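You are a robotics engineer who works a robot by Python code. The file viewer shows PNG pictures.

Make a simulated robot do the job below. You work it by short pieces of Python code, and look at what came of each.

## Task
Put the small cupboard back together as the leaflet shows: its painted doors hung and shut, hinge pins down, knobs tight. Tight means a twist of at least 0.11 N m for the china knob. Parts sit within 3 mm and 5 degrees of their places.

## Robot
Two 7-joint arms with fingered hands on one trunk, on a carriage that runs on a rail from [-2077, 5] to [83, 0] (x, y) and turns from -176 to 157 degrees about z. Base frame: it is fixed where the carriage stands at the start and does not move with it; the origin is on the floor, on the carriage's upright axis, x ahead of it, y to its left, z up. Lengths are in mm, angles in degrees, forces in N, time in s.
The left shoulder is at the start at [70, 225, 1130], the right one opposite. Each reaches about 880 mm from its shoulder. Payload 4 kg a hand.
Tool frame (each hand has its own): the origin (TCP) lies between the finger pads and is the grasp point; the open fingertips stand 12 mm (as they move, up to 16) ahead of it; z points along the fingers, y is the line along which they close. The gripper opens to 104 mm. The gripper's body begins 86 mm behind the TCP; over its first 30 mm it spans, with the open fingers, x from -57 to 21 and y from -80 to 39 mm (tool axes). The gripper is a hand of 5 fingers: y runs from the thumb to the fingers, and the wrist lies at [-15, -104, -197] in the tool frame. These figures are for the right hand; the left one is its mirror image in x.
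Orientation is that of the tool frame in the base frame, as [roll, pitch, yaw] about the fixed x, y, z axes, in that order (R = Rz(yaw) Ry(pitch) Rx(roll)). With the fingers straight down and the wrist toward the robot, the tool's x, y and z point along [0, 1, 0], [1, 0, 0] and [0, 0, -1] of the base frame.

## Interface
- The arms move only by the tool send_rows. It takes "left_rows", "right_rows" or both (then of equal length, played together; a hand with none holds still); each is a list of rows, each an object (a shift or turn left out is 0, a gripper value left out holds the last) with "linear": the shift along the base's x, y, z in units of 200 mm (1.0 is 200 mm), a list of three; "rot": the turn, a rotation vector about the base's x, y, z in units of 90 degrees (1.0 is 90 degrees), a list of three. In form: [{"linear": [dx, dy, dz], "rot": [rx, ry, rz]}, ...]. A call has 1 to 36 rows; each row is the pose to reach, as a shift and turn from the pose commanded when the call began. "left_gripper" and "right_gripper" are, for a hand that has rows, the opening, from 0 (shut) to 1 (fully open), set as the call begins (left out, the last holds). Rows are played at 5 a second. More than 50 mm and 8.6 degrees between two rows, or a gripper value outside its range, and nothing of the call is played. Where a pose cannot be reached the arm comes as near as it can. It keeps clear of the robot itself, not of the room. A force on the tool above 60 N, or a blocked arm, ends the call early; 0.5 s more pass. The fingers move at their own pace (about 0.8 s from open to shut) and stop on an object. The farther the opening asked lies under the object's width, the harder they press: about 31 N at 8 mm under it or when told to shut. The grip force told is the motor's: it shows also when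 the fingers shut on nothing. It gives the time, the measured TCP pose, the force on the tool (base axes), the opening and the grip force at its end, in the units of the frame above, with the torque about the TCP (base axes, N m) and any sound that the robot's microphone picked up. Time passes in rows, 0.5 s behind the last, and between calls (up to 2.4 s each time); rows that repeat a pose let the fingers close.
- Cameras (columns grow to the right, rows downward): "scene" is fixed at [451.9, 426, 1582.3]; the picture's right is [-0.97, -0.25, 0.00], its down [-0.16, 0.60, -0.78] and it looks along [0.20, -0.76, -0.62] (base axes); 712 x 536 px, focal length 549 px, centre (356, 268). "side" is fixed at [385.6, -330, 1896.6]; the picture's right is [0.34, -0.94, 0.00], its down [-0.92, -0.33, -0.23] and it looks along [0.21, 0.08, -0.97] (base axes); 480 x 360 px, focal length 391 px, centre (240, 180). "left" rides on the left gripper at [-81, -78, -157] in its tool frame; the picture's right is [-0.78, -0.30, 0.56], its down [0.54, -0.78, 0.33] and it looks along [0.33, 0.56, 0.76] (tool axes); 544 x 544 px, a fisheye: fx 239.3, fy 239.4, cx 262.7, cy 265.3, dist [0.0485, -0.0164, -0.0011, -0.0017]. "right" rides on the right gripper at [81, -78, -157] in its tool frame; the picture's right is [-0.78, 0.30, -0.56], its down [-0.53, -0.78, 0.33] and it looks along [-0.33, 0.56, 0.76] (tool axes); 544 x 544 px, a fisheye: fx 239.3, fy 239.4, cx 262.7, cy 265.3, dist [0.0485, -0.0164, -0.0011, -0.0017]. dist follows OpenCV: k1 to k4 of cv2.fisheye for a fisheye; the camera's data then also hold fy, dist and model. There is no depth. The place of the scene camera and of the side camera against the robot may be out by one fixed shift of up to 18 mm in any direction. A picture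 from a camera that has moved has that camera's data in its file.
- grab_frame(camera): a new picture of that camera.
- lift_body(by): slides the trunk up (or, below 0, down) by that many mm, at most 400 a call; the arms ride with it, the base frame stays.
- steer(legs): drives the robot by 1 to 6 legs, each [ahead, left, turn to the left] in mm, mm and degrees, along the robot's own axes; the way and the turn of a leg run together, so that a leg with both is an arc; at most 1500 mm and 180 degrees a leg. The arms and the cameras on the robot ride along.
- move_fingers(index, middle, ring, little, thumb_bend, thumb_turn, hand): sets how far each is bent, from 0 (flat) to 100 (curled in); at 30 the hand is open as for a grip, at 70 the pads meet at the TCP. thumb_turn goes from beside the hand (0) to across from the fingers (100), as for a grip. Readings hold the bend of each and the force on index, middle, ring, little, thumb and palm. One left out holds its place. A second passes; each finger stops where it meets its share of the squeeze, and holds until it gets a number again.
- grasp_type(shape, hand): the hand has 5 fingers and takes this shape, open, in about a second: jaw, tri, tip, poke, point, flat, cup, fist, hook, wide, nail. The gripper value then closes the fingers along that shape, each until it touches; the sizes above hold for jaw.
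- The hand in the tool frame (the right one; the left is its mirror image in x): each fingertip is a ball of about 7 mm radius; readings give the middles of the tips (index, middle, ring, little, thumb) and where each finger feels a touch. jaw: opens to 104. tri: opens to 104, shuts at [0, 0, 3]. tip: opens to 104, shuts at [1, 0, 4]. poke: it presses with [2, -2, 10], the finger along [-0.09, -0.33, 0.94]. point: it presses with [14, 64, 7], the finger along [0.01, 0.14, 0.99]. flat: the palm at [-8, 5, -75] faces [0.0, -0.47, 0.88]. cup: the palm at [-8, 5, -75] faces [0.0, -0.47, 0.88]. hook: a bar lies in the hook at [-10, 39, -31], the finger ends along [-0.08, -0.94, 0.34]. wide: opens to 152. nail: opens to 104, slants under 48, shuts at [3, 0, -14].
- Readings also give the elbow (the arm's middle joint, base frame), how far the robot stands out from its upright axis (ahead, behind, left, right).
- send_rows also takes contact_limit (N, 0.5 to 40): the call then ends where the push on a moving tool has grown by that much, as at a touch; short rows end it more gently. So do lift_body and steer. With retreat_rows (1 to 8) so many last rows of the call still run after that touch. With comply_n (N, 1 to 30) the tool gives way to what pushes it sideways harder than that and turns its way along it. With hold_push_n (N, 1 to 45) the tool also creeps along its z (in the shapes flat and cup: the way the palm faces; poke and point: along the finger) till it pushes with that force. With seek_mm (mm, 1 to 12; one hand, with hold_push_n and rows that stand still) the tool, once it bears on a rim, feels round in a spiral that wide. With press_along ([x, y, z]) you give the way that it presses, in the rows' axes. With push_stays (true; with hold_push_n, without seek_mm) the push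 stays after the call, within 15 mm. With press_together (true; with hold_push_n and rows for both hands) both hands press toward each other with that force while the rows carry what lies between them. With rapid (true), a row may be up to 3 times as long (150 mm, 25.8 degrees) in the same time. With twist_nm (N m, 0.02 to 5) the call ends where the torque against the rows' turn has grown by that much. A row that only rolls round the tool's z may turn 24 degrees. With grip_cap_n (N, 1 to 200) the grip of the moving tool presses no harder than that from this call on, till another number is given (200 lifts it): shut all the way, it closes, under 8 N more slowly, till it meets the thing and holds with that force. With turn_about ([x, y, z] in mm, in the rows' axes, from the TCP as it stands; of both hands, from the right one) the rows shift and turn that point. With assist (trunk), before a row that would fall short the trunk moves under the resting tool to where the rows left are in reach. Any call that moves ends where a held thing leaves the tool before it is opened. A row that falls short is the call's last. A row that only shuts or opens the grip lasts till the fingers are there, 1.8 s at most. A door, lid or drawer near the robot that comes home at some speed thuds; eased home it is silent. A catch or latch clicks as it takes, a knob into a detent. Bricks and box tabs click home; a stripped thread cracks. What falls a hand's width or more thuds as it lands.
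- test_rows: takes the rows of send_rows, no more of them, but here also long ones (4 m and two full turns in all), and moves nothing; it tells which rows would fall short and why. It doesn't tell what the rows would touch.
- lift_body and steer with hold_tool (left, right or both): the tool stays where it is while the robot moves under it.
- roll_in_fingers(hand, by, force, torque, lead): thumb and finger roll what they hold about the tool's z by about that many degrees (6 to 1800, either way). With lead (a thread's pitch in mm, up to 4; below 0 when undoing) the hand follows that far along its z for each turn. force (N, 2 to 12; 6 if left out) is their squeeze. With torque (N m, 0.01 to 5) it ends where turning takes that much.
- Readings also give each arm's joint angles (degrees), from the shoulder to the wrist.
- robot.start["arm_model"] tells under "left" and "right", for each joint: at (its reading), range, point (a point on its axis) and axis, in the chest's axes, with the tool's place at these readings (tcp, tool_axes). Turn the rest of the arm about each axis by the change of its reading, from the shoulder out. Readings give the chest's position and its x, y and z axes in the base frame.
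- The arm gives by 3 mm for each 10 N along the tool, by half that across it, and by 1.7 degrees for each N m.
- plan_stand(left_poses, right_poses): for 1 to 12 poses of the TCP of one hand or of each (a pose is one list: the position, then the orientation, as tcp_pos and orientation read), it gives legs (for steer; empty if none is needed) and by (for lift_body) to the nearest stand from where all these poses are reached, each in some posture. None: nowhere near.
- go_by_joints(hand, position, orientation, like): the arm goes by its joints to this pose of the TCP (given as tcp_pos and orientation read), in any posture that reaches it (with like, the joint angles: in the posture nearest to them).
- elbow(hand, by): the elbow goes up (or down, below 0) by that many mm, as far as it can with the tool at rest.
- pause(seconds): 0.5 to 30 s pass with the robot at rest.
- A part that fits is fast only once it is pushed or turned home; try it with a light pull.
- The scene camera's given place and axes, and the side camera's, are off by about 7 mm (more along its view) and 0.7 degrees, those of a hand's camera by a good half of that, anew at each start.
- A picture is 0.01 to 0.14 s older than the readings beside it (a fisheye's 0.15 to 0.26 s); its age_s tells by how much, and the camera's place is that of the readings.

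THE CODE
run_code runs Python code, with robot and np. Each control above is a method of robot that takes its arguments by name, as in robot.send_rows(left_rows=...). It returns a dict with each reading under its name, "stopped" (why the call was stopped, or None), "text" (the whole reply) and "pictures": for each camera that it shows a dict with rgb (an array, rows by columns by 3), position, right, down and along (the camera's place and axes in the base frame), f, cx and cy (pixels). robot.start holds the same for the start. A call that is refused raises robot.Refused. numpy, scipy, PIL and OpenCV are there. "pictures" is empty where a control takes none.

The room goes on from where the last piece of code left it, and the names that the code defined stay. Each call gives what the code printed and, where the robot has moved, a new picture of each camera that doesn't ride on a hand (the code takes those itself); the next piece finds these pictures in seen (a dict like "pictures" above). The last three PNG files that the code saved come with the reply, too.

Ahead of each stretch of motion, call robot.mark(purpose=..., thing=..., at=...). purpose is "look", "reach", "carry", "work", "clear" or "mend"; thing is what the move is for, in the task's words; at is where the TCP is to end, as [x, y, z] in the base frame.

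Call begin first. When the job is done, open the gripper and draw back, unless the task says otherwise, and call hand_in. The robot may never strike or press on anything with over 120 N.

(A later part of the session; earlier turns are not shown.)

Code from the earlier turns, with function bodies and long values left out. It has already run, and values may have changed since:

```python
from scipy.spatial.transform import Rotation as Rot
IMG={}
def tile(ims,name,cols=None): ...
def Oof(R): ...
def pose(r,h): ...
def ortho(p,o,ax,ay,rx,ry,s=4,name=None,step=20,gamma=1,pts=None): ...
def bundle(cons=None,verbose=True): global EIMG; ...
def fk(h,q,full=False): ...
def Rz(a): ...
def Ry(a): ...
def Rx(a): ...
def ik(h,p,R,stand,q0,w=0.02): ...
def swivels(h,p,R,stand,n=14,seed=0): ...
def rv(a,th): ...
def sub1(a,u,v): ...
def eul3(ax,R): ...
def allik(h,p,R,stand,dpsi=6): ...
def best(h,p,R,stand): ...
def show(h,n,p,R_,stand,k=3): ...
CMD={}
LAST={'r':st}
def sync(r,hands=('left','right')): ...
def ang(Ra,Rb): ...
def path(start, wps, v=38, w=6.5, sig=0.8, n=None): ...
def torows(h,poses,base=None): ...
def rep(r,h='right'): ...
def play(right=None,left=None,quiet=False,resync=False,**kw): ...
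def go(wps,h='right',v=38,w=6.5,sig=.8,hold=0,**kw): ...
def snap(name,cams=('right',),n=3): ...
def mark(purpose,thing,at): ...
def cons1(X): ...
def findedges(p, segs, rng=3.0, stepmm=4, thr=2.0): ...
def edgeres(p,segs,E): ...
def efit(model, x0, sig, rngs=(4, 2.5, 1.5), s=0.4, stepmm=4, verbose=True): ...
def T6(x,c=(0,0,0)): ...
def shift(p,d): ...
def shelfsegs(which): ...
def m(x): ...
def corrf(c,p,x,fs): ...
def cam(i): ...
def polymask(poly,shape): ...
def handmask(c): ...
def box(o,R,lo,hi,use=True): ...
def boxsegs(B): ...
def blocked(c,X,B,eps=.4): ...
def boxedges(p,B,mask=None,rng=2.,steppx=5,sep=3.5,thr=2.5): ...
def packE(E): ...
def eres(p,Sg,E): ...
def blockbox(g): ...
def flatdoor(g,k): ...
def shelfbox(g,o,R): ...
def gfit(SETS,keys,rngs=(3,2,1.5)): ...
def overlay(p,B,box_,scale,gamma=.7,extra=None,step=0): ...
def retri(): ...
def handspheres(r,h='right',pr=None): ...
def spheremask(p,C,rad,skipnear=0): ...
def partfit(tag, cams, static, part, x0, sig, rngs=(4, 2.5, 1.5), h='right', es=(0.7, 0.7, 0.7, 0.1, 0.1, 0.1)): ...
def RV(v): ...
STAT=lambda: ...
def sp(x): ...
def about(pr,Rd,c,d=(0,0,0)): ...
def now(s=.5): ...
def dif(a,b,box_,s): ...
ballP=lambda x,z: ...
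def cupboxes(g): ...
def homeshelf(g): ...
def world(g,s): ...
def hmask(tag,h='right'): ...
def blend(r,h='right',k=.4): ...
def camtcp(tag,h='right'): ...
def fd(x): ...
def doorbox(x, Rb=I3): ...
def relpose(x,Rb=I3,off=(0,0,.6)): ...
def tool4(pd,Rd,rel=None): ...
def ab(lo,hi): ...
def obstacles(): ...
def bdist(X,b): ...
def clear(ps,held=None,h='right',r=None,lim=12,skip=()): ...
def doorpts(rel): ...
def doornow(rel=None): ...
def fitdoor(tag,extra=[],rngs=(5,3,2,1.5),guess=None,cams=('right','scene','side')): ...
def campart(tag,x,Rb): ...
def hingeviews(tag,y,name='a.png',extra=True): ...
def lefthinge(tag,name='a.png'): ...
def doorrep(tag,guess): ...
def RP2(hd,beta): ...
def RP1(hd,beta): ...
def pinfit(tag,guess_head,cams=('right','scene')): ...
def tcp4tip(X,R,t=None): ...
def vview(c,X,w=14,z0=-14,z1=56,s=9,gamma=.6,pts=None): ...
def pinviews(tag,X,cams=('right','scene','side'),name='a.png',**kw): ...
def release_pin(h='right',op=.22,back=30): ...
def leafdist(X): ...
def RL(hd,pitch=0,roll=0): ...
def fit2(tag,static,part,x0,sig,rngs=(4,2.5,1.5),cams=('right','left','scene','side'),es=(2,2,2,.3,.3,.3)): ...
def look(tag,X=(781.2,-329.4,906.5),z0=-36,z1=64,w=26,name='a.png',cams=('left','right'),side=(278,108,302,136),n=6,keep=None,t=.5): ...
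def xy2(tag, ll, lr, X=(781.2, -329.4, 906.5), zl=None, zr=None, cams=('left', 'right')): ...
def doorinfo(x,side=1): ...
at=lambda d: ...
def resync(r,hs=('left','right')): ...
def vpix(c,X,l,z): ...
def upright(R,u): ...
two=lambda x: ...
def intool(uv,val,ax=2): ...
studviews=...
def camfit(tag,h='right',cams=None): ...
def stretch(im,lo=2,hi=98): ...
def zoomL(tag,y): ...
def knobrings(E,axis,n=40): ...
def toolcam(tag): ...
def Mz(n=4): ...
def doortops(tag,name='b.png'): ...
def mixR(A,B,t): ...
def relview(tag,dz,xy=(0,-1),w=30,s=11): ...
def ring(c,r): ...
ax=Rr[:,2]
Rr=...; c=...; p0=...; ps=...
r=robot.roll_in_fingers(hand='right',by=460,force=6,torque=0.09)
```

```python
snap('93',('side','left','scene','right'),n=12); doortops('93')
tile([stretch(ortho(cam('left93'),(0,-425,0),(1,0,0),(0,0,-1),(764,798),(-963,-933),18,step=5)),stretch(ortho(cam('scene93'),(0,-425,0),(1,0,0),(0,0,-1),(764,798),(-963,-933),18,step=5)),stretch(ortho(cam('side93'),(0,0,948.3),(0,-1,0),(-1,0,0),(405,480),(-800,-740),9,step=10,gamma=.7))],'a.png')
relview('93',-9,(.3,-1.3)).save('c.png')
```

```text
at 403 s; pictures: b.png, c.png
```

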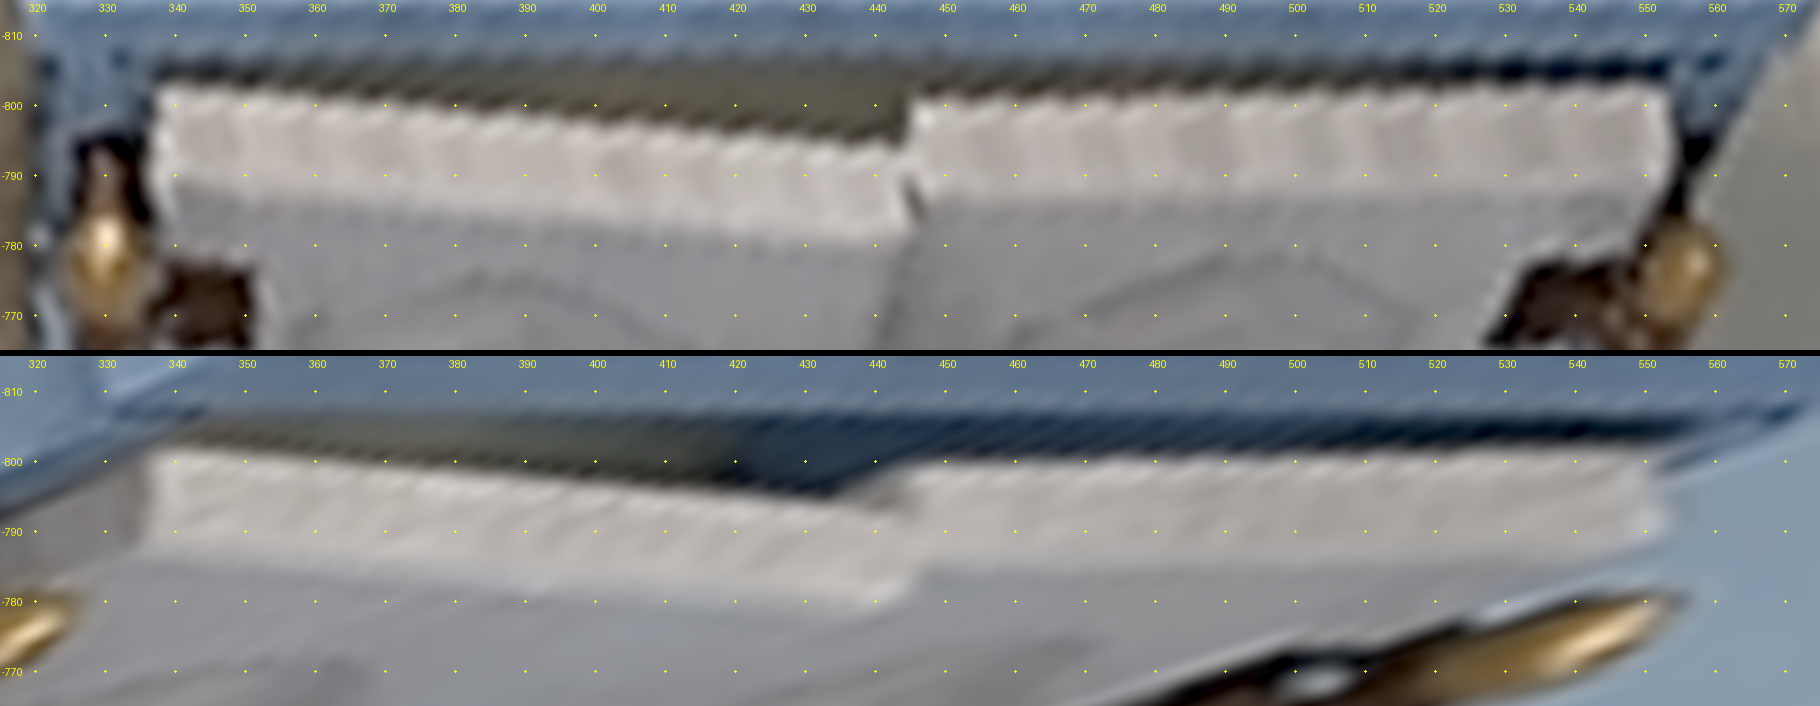

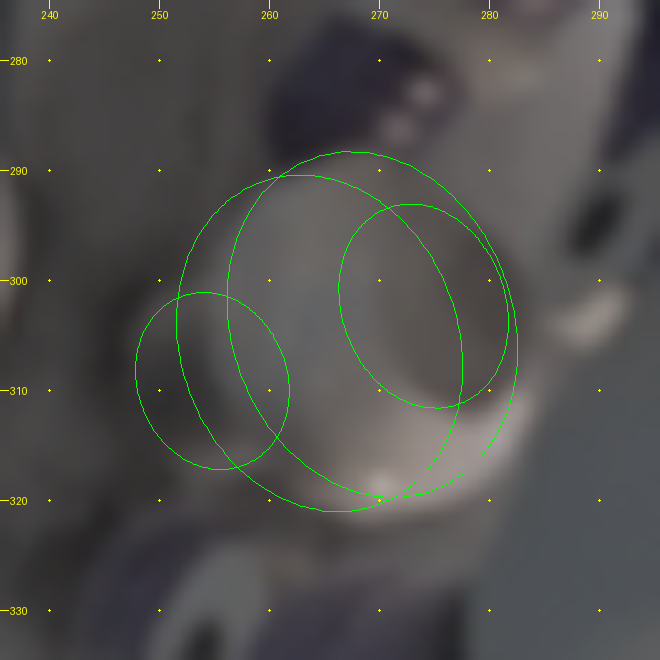

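```python
r=robot.roll_in_fingers(hand='right',by=460,force=7,torque=0.08); LAST['r']=r
print(r['text'][-900:])
studviews('94',-425,x0=752); snap('94',('side',),n=8); doortops('94')
```

```text
5.0, -56.4, 7.8, 24.7]
left_elbow: [412.6, 220.9, 955.1]
right_tcp_pos: [767.4, -425.3, 949.6]
right_orientation: [-90.0, 17.2, -88.2]
right_ft_force: [0.3, -0.1, 0.9]
right_mean force: [-0.02, -0.38, 0.67]
right_moment: [0.0, 0.0, 0.0]
right_grip_width: 24.6
right_grip_force: 0.2
right_shape: tip
right_bend: [62.0, 96.0, 97.0, 98.0, 61.0, 100.0]
right_finger forces: [0.0, 0.0, 0.0, 0.0, 0.1, 0.1]
right_fingertips: [[2.6, 16.9, 4.4], [-9.1, -2.9, -52.8], [-24.7, -6.7, -58.5], [-36.5, -7.3, -65.3], [-2.8, -19.0, 2.8]]
right_joint angles: [20.7, 97.4, -35.2, 102.2, -100.1, 20.4, 37.7]
right_elbow: [275.7, -535.5, 1136.0]
trunk travel left (down, up): [-598.0, 342.0]
robot x, y, heading: [83.8, 0.9, 12.4]
stands out: [725.0, 2353.0, 628.0, 622.0]
chest position: [82.5, 1.2, 1101.5]
chest axes: [[0.9778, 0.2094, 0.0], [-0.2094, 0.9778, 0.0], [0.0, 0.0, 1.0]]
fingers rolled: 442.0
strokes: 12
F [-0.49, 0.16, -0.17] M [0.0, 0.03, -0.03] tcp [767.4, -425.4, 949.7] w 24.1 ff [0.0, 0.1, 0.0, 0.1, 0.2, 0.1] tips [-0.4, 18.4, 4.2] [-0.5, -18.4, 3.6] None
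at 430 s; pictures: scene, side, a.png, b.png
```

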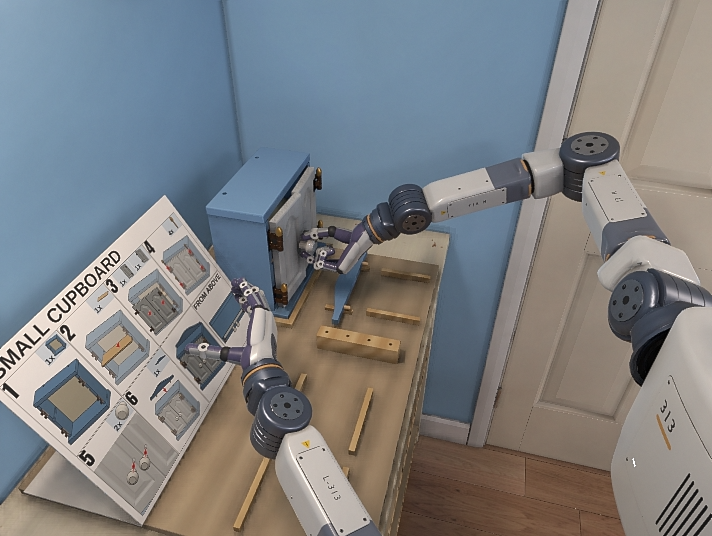

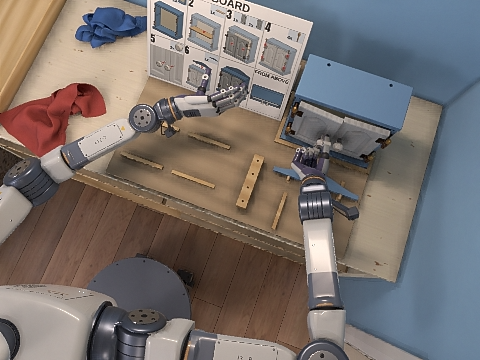

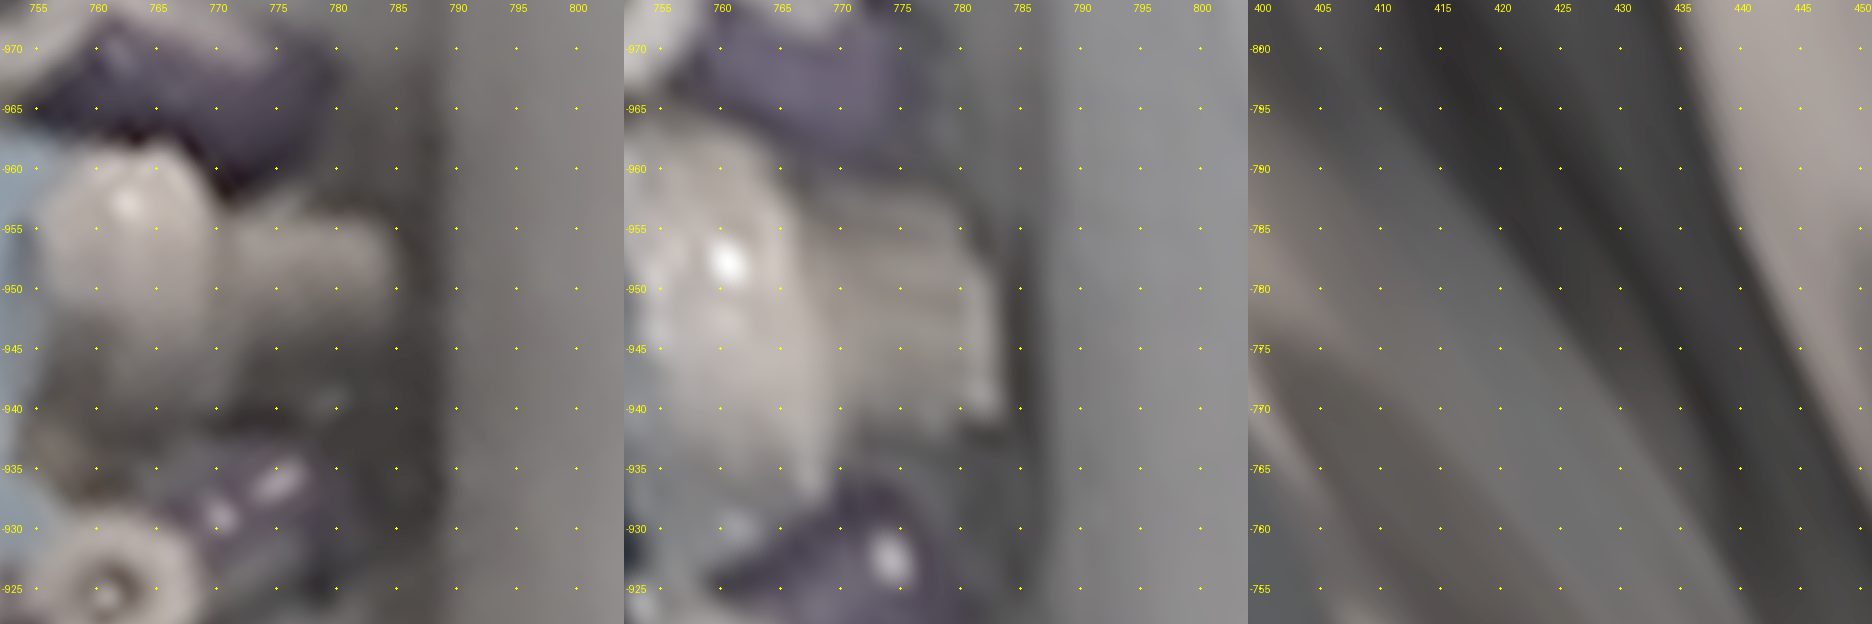

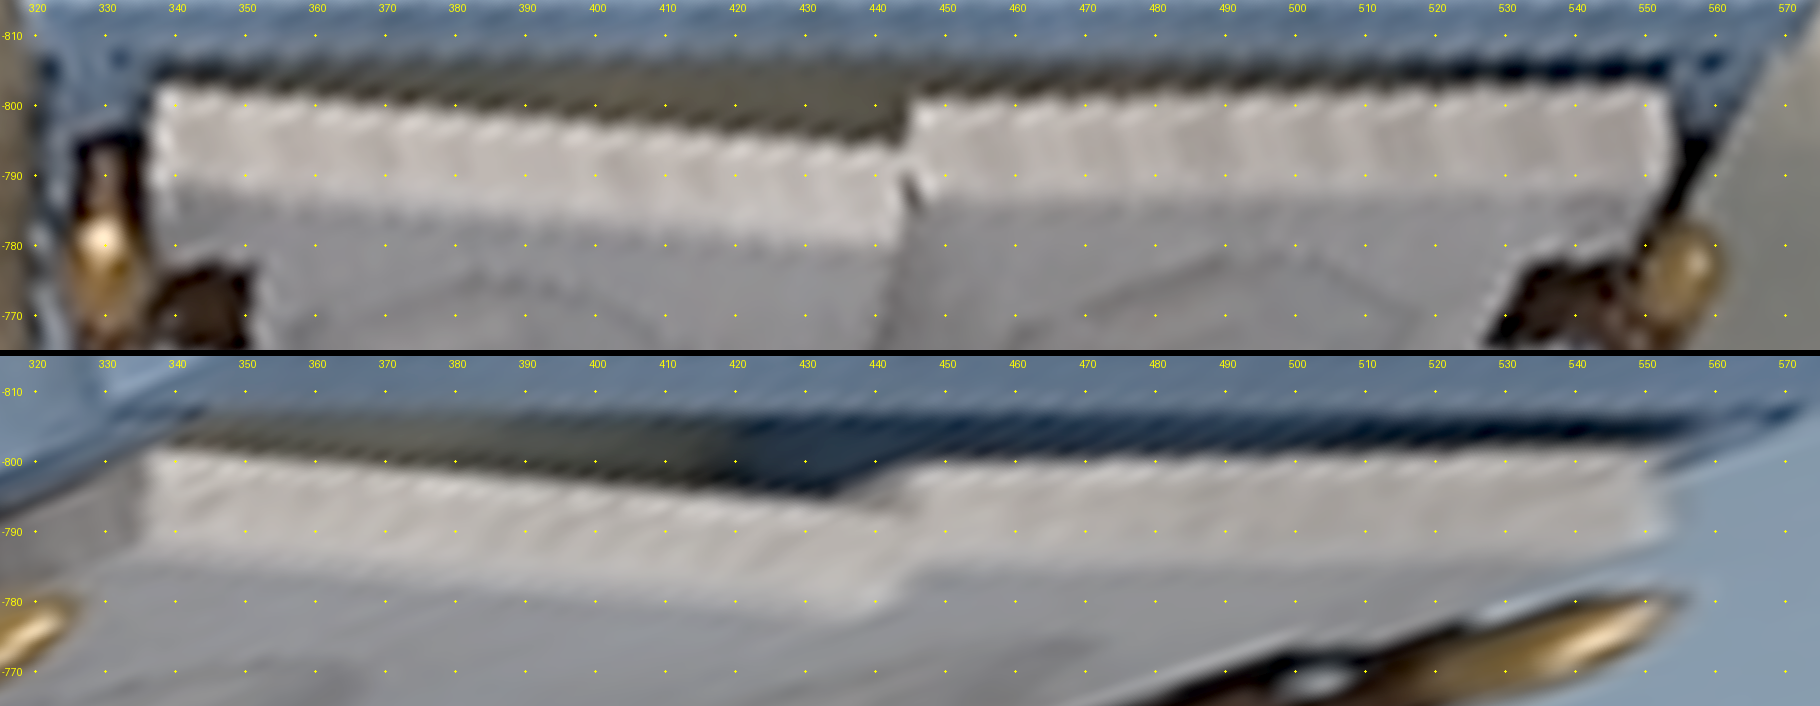

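```python
r=LAST['r']; p0,Rr=CMD['right']
print(p0, r['right_tcp_pos'])
KC=p0+np.array([.6,0,.3])*0+Rr@np.array([-1.2,-1.1,3.3-8.0])
R75=Rz(-3)@Rx(78)@RP1(0,0)
pt=KC-R75@np.array([0,-1,3.3])
mark('reach','china knob on the left door',pt)
ps=[(p0,Rr)]*2+path(CMD['right'],[(pt,R75,3,6.5)],sig=.5)
r=play(right=ps,right_gripper=.38)
studviews('95',-425,x0=748); relview('95',0,(0,-1)).save('b.png')
```

```text
[ 766.39 -424.    947.02] [767.4, -425.4, 949.7]
t=432.7 right stopped: None tcp [ 759.4 -423.6  949.2] cmd [ 758.4 -423.4  947.4] rot err [0.4 0.2 0.3] F [-1.1, -0.7, 0.4] M [0.0, 0.0, 0.03] w 39.7 gf 0.1
   q [22.3, 90.5, -31.8, 110.8, -141.7, 48.6, 52.7] elbow [287.9, -533.7, 1101.1] ff [0.1, 0.1, 0.1, 0.0, 0.0, 0.0] tips [[-0.5, 26.1, 3.5], [-8.4, -4.4, -47.0], [-25.6, -6.6, -55.9], [-37.0, -9.1, -60.9], [0.0, -27.8, 3.2]]
    right joints allow a turn about the tool's z of: [40.0, -30.0]
F [0.26, 0.14, -0.35] M [0.01, -0.02, 0.01] tcp [759.5, -423.6, 949.3] w 39.7 ff [0.0, 0.0, 0.1, 0.0, 0.0, 0.1] tips [-0.5, 26.1, 3.5] [0.0, -27.8, 3.2] None
at 433 s; pictures: scene, side, a.png, b.png
```

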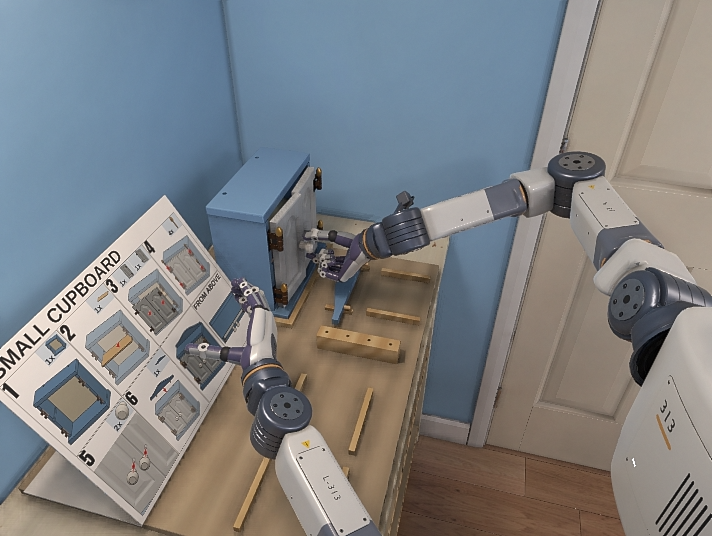

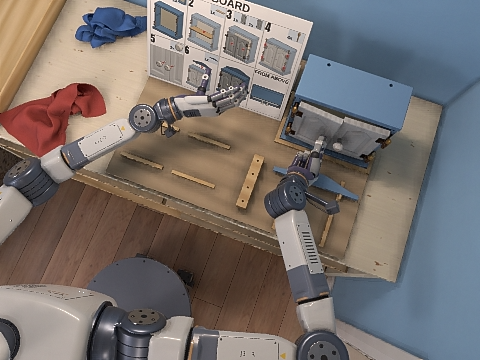

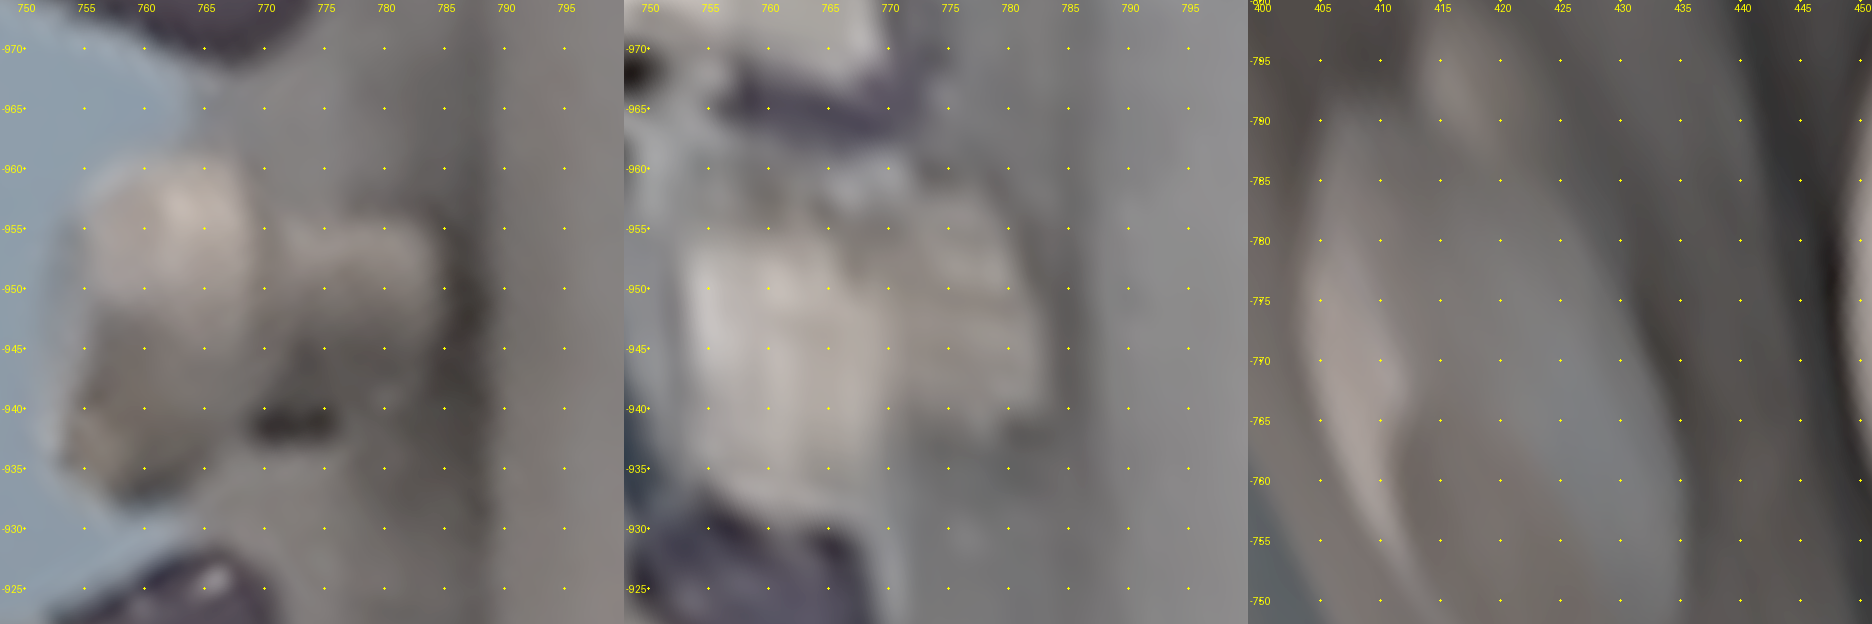

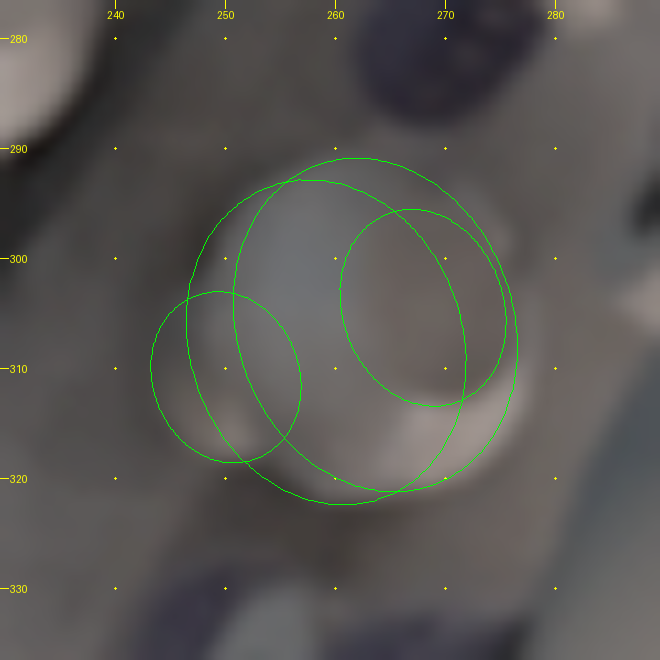

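```python
p0,Rr=CMD['right']
p1=p0+np.array([-1.6,0,0])
mark('work','china knob on the left door',p1)
r=play(right=[(p1,Rr)]*4,right_gripper=0,grip_cap_n=11)
c=p1+Rr@np.array([0,-1,3.3]); ax=Rr[:,2]
ps=[about((p1,Rr),Rot.from_rotvec(ax*np.radians(a)).as_matrix(),c) for a in np.arange(1,21)*2.5]
if abs(r['right_ft_force'][1])<4 and abs(r['right_ft_force'][2])<4:
    r=play(right=ps,twist_nm=0.15); print(ang(pose(r,'right')[1],Rr)); Mz(2)
snap('96',('side','scene'),n=8); doortops('96')
```

```text
t=434.5 right stopped: None tcp [ 757.6 -425.9  949.1] cmd [ 756.8 -423.4  947.4] rot err [0.4 0.2 0.2] F [1.0, -1.1, 0.3] M [0.02, -0.01, 0.03] w 23.9 gf 10.4
   q [22.1, 91.1, -32.1, 111.2, -141.8, 48.2, 53.3] elbow [286.2, -535.0, 1104.0] ff [3.7, 0.0, 0.0, 0.1, 2.9, 0.0] tips [[0.1, 17.3, 3.2], [-9.1, -4.4, -47.7], [-25.6, -6.6, -55.9], [-37.4, -8.8, -62.3], [-0.4, -19.4, 3.7]]
    right_touch: [[-0.7, 11.5, 3.8], -, -, -, [-0.3, -14.4, 2.5]] | right joints allow a turn about the tool's z of: [40.0, -30.0]
t=439.0 right stopped: None tcp [ 757.8 -424.5  949.5] cmd [ 756.8 -422.5  947.6] rot err [ 0.2 -0.2 -0.1] F [0.3, -1.4, 0.6] M [0.0, -0.01, 0.0] w 23.2 gf 11.1
   q [30.9, 99.0, -48.7, 101.8, -63.1, 10.3, 20.1] elbow [262.6, -538.6, 1141.8] ff [10.2, 0.0, 0.0, 0.0, 10.1, 0.0] tips [[-0.4, 15.3, 3.1], [-7.8, -1.7, -59.7], [-24.9, -5.2, -64.9], [-36.5, -6.3, -69.7], [-0.1, -19.1, 2.7]]
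    right_touch: [[-0.8, 12.4, 4.0], -, -, -, [-0.3, -14.0, 1.8]] | right joints allow a turn about the tool's z of: [0.0, 0.0]
50.20037258651086
M [-0.01 -0.06 -0.01] Mx each [-0.01, -0.01] F [ 0.04 -1.35 -0.05] tips [-0.4, 15.3, 3.1] [-0.1, -19.1, 2.7] w 23.2 ff [9.8, 0.1, 0.0, 0.1, 10.0, 0.0]
at 440 s; pictures: scene, side, b.png
```

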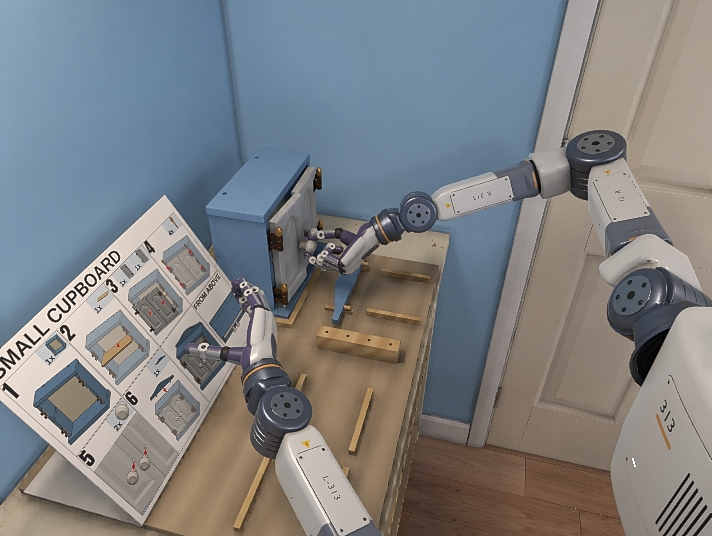

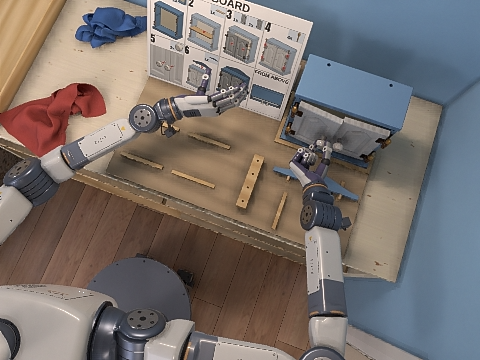

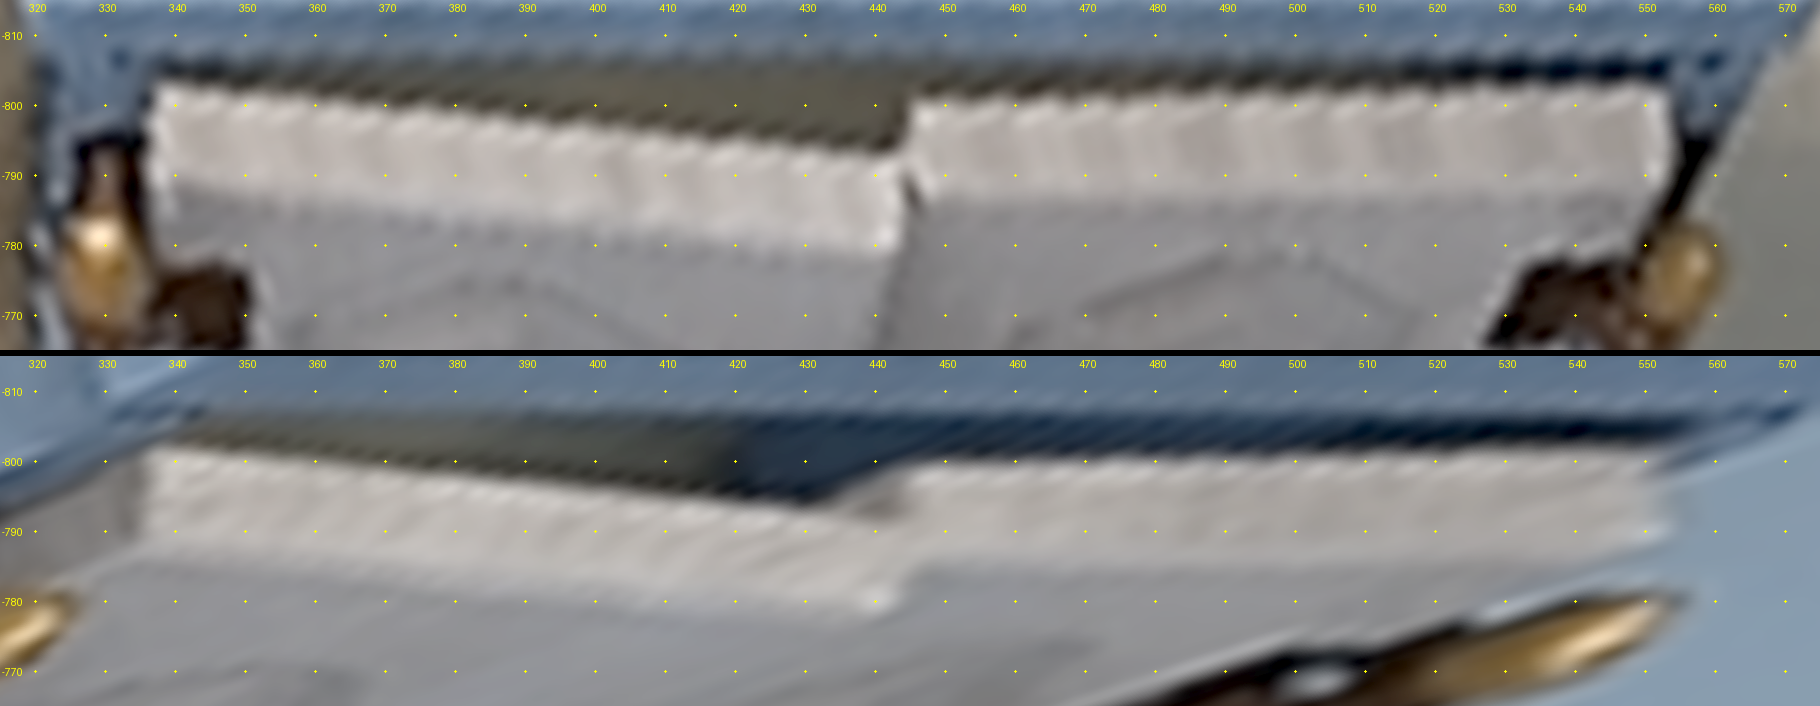

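```python
pS,RSs=CMD['right']; cS=pS+RSs@np.array([0,-1.3,3.3])+np.array([0,-.3,0]); axS=RSs[:,2]
def rollpose(a):
    Rn=Rot.from_rotvec(axS*np.radians(a-128)).as_matrix()@RSs; return (cS-Rn@np.array([0,-1.3,3.3]),Rn)
def stroke():
    ps=[CMD['right']]+[rollpose(a) for a in (125,118,110,102,94,86,78,71,67,66)]
    r=play(right=ps,right_gripper=.34,quiet=True)
    r=play(right=[ps[-1]]*3,right_gripper=0,grip_cap_n=11,quiet=True)
    print('grip',r['right_ft_force'],r['right_touch'],r['right_joint angles'])
    if max(map(abs,r['right_ft_force']))>4: return None
    r=play(right=[rollpose(a) for a in np.r_[68,np.arange(72,128.1,4)]],twist_nm=.13); return r
for k in range(2):
    r=stroke()
    if r is None or r['stopped'] or r['right_moment'][0]<-.07: break
Mz(2); snap('97',('side','scene'),n=8); doortops('97'); studviews('97',-425,x0=748)
```

```text
grip [1.0, -0.5, -0.1] [[0.4, 11.1, 1.7], None, None, None, [0.0, -14.3, 2.2]] [16.6, 86.0, -24.9, 112.4, -150.8, 58.8, 46.4]
t=449.8 right stopped: stopped in row 14 (right hand): the torque grew by the amount asked; the commanded pose is now the measured one tcp [ 758.2 -425.5  949.2] cmd [ 758.2 -425.5  949.2] rot err [0. 0. 0.] F [-0.3, -2.3, -0.8] M [-0.14, -0.04, -0.01] w 17.8 gf 11.0
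   q [8.9, 104.0, -30.5, 104.2, -101.1, 9.2, 54.2] elbow [278.1, -528.2, 1175.3] ff [10.8, 0.1, 0.0, 0.0, 12.8, 0.0] tips [[1.6, 11.3, 3.8], [-8.2, -3.1, -59.2], [-25.3, -3.0, -65.0], [-37.3, -6.2, -69.8], [-0.5, -14.9, 1.6]]
    right_touch: [[0.1, 11.9, -4.3], -, -, -, [0.3, -14.1, 1.5]] | right joints allow a turn about the tool's z of: [0.0, -60.0] | stopped in row 14 (right hand): the torque grew by the amount asked; the commanded pose is now the measured one
M [-0.17 -0.09 -0.04] Mx each [-0.16, -0.17] F [-0.04 -1.78  0.26] tips [1.6, 11.3, 3.8] [-0.5, -14.9, 1.6] w 17.8 ff [10.8, 0.0, 0.1, 0.0, 13.1, 0.0]
F [-0.14, -1.48, 0.27] M [-0.17, -0.05, -0.02] tcp [758.3, -425.5, 949.2] w 17.9 ff [10.1, 0.1, 0.0, 0.1, 12.2, 0.0] tips [1.7, 11.4, 2.4] [-0.5, -14.9, 1.6] [[-0.7, 12.2, -4.4], None, None, None, [1.1, -14.9, 1.1]]
at 452 s; pictures: scene, side, b.png, a.png
```

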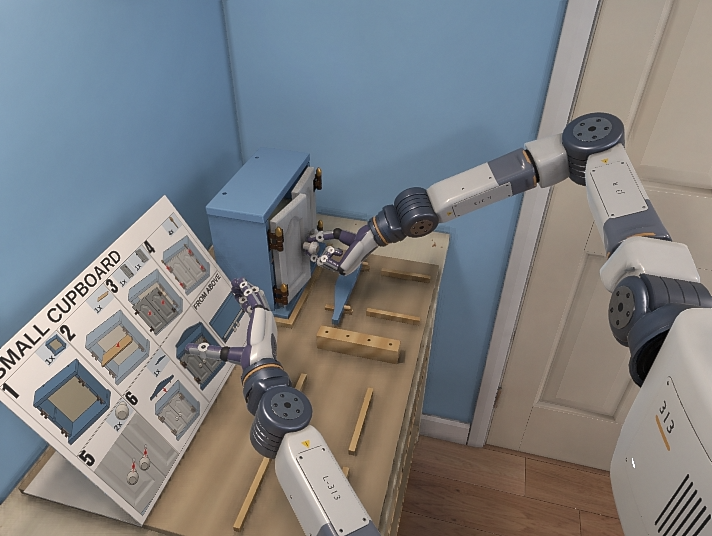

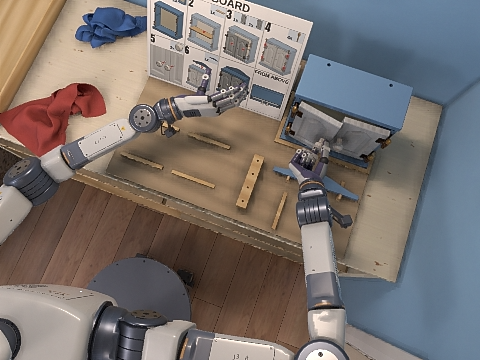

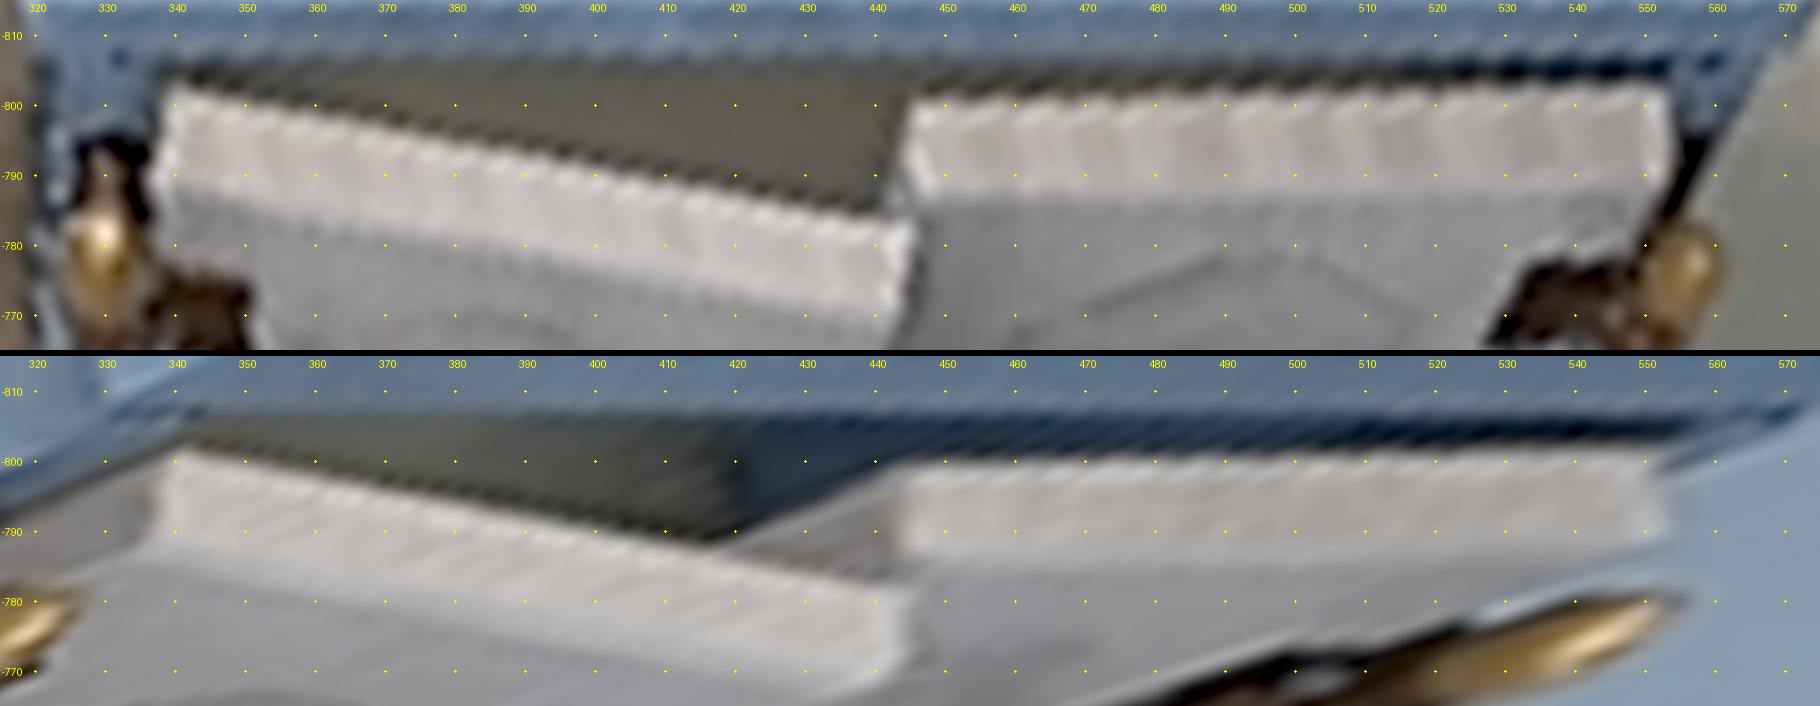

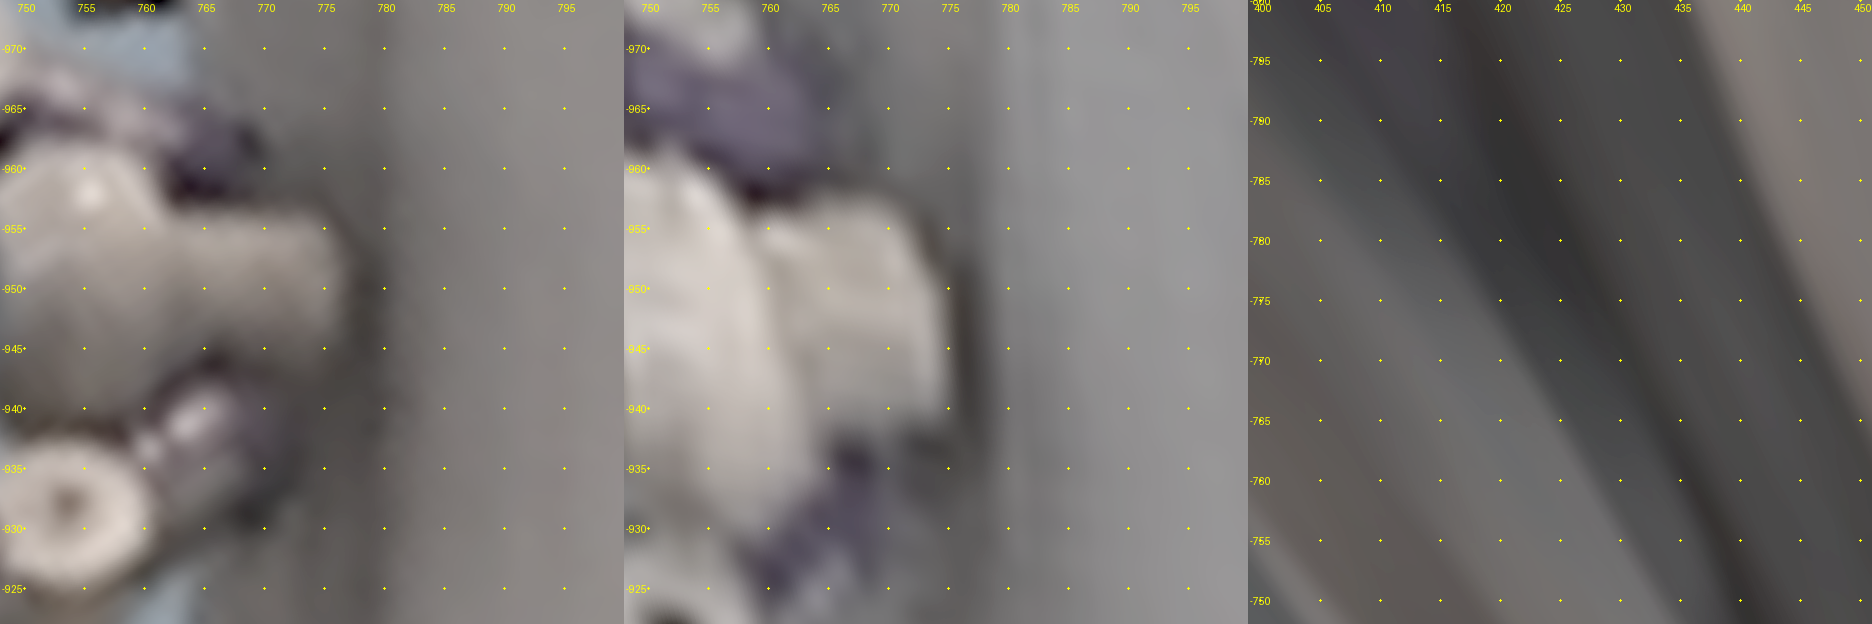

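```python
p0,Rr=CMD['right']; ax=Rr[:,2]; c=p0+Rr@np.array([0,-1.3,0])
H=np.array([781+2,-329.4,0]); 
def dpose(t,A=9.6):
    cn=H+Rz(A*t)@(c-H); Rn=Rz(A*t*.6)@Rot.from_rotvec(ax*np.radians(-7*min(1,2*t))).as_matrix()@Rr
    return (cn-Rn@np.array([0,-1.3,0])+np.array([0,-.5,0])*t,Rn)
ps=[dpose(t) for t in (.06,.18,.33,.5,.67,.82,.93,1)]
print(ps[-1][0]-p0)
mark('work','left door',ps[-1][0])
r=play(right=ps,contact_limit=5)
snap('98',('side','scene'),n=8); doortops('98')
```

```text
[16.42 -3.43 -0.06]
t=453.6 right stopped: None tcp [ 772.9 -428.3  949. ] cmd [ 774.6 -428.9  949.1] rot err [ 0.2  0.3 -0.5] F [-0.6, -2.6, 0.4] M [0.05, -0.05, -0.01] w 15.2 gf 5.7
   q [5.4, 100.5, -23.5, 99.5, -84.7, 15.1, 27.2] elbow [280.8, -534.0, 1154.9] ff [4.3, 0.1, 0.0, 0.0, 5.2, 0.0] tips [[0.9, 10.5, 3.7], [-8.6, -2.0, -57.7], [-24.8, -4.9, -64.1], [-37.3, -6.1, -69.1], [3.2, -14.4, 2.3]]
    right_touch: [[-0.5, 8.9, -2.7], -, -, -, [1.7, -13.4, -0.4]] | right joints allow a turn about the tool's z of: [0.0, 0.0]
at 454 s; pictures: scene, side, b.png
```

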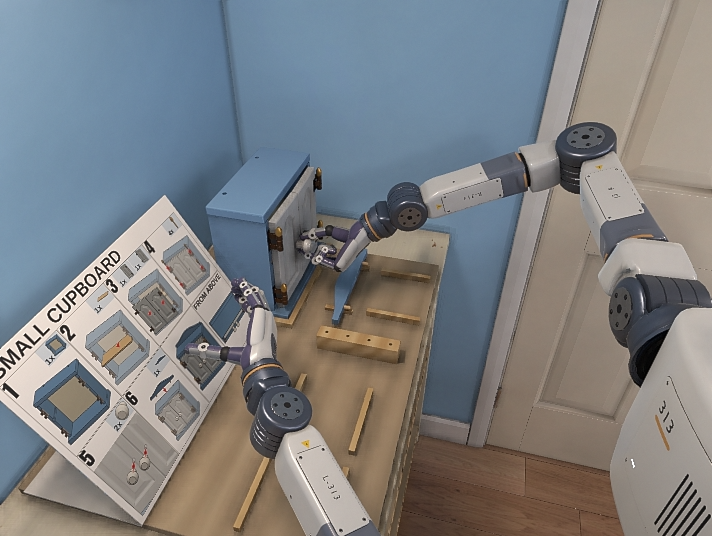

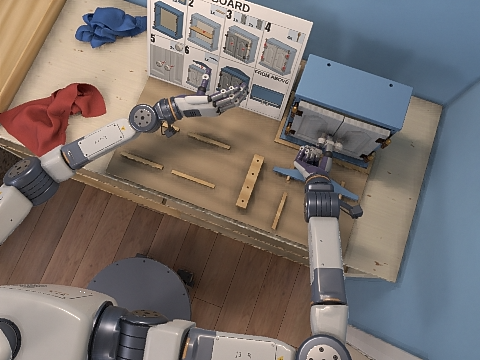

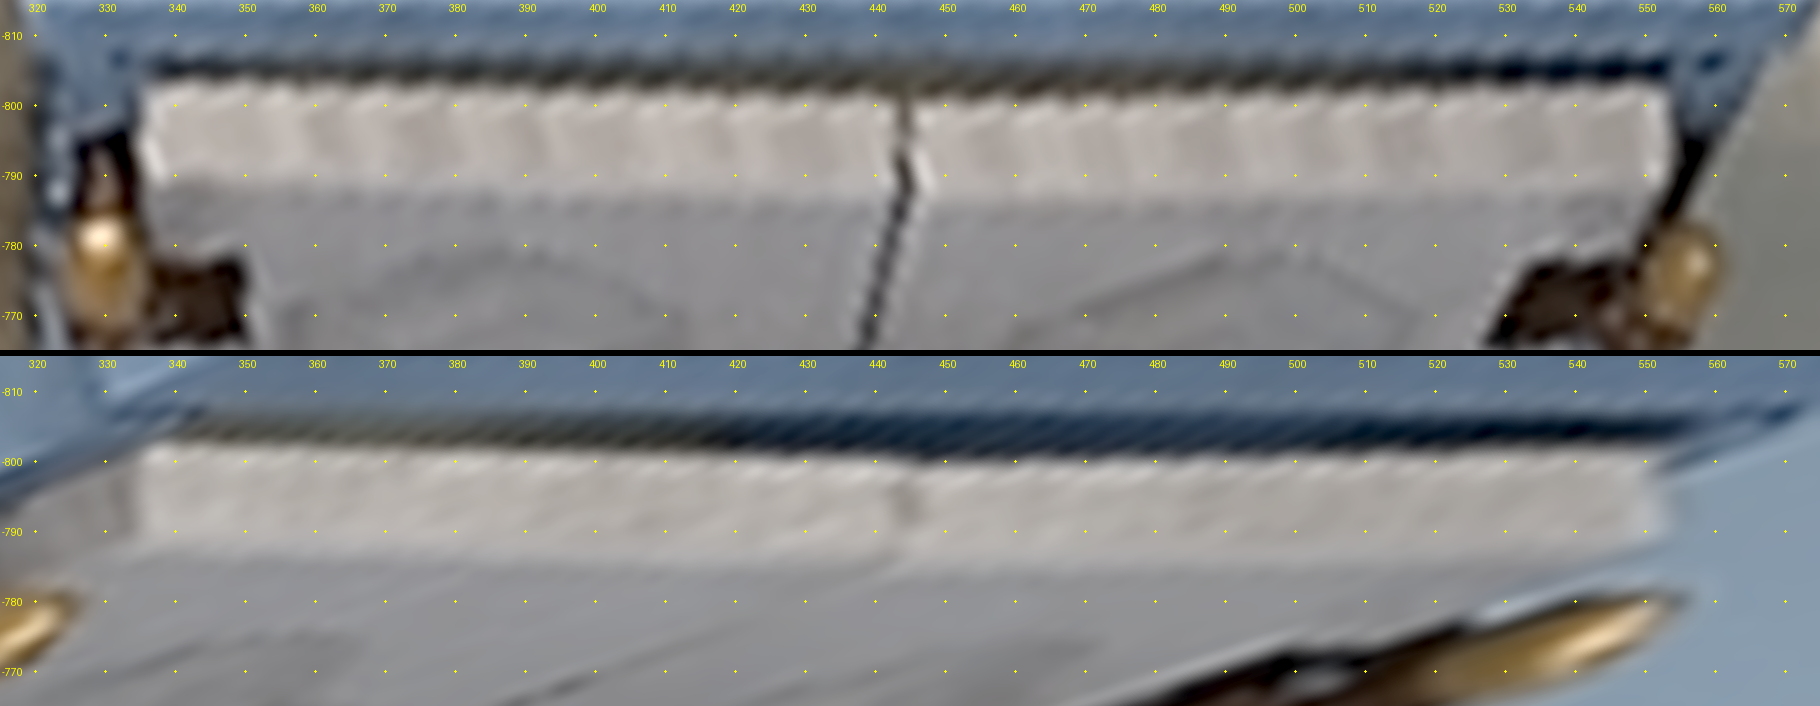

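```python
Mz(3); studviews('98',-425,x0=752); relview('98',-6,(0,-1)).save('b.png')
```

```text
M [ 0.05 -0.01  0.  ] Mx each [0.03, 0.05, 0.06] F [-0.24 -2.3  -0.04] tips [1.0, 10.5, 3.0] [2.7, -13.1, 1.7] w 15.1 ff [9.4, 0.0, 0.1, 0.0, 11.8, 0.1]
F [-0.42, -2.97, -0.37] M [0.07, -0.03, -0.03] tcp [772.7, -428.6, 948.9] w 15.1 ff [9.2, 0.0, 0.0, 0.1, 11.7, 0.0] tips [1.0, 10.5, 3.0] [2.7, -13.1, 1.7] [[-0.5, 9.5, -1.4], None, None, None, [0.1, -12.9, -1.8]]
at 456 s; pictures: scene, side, a.png, b.png
```

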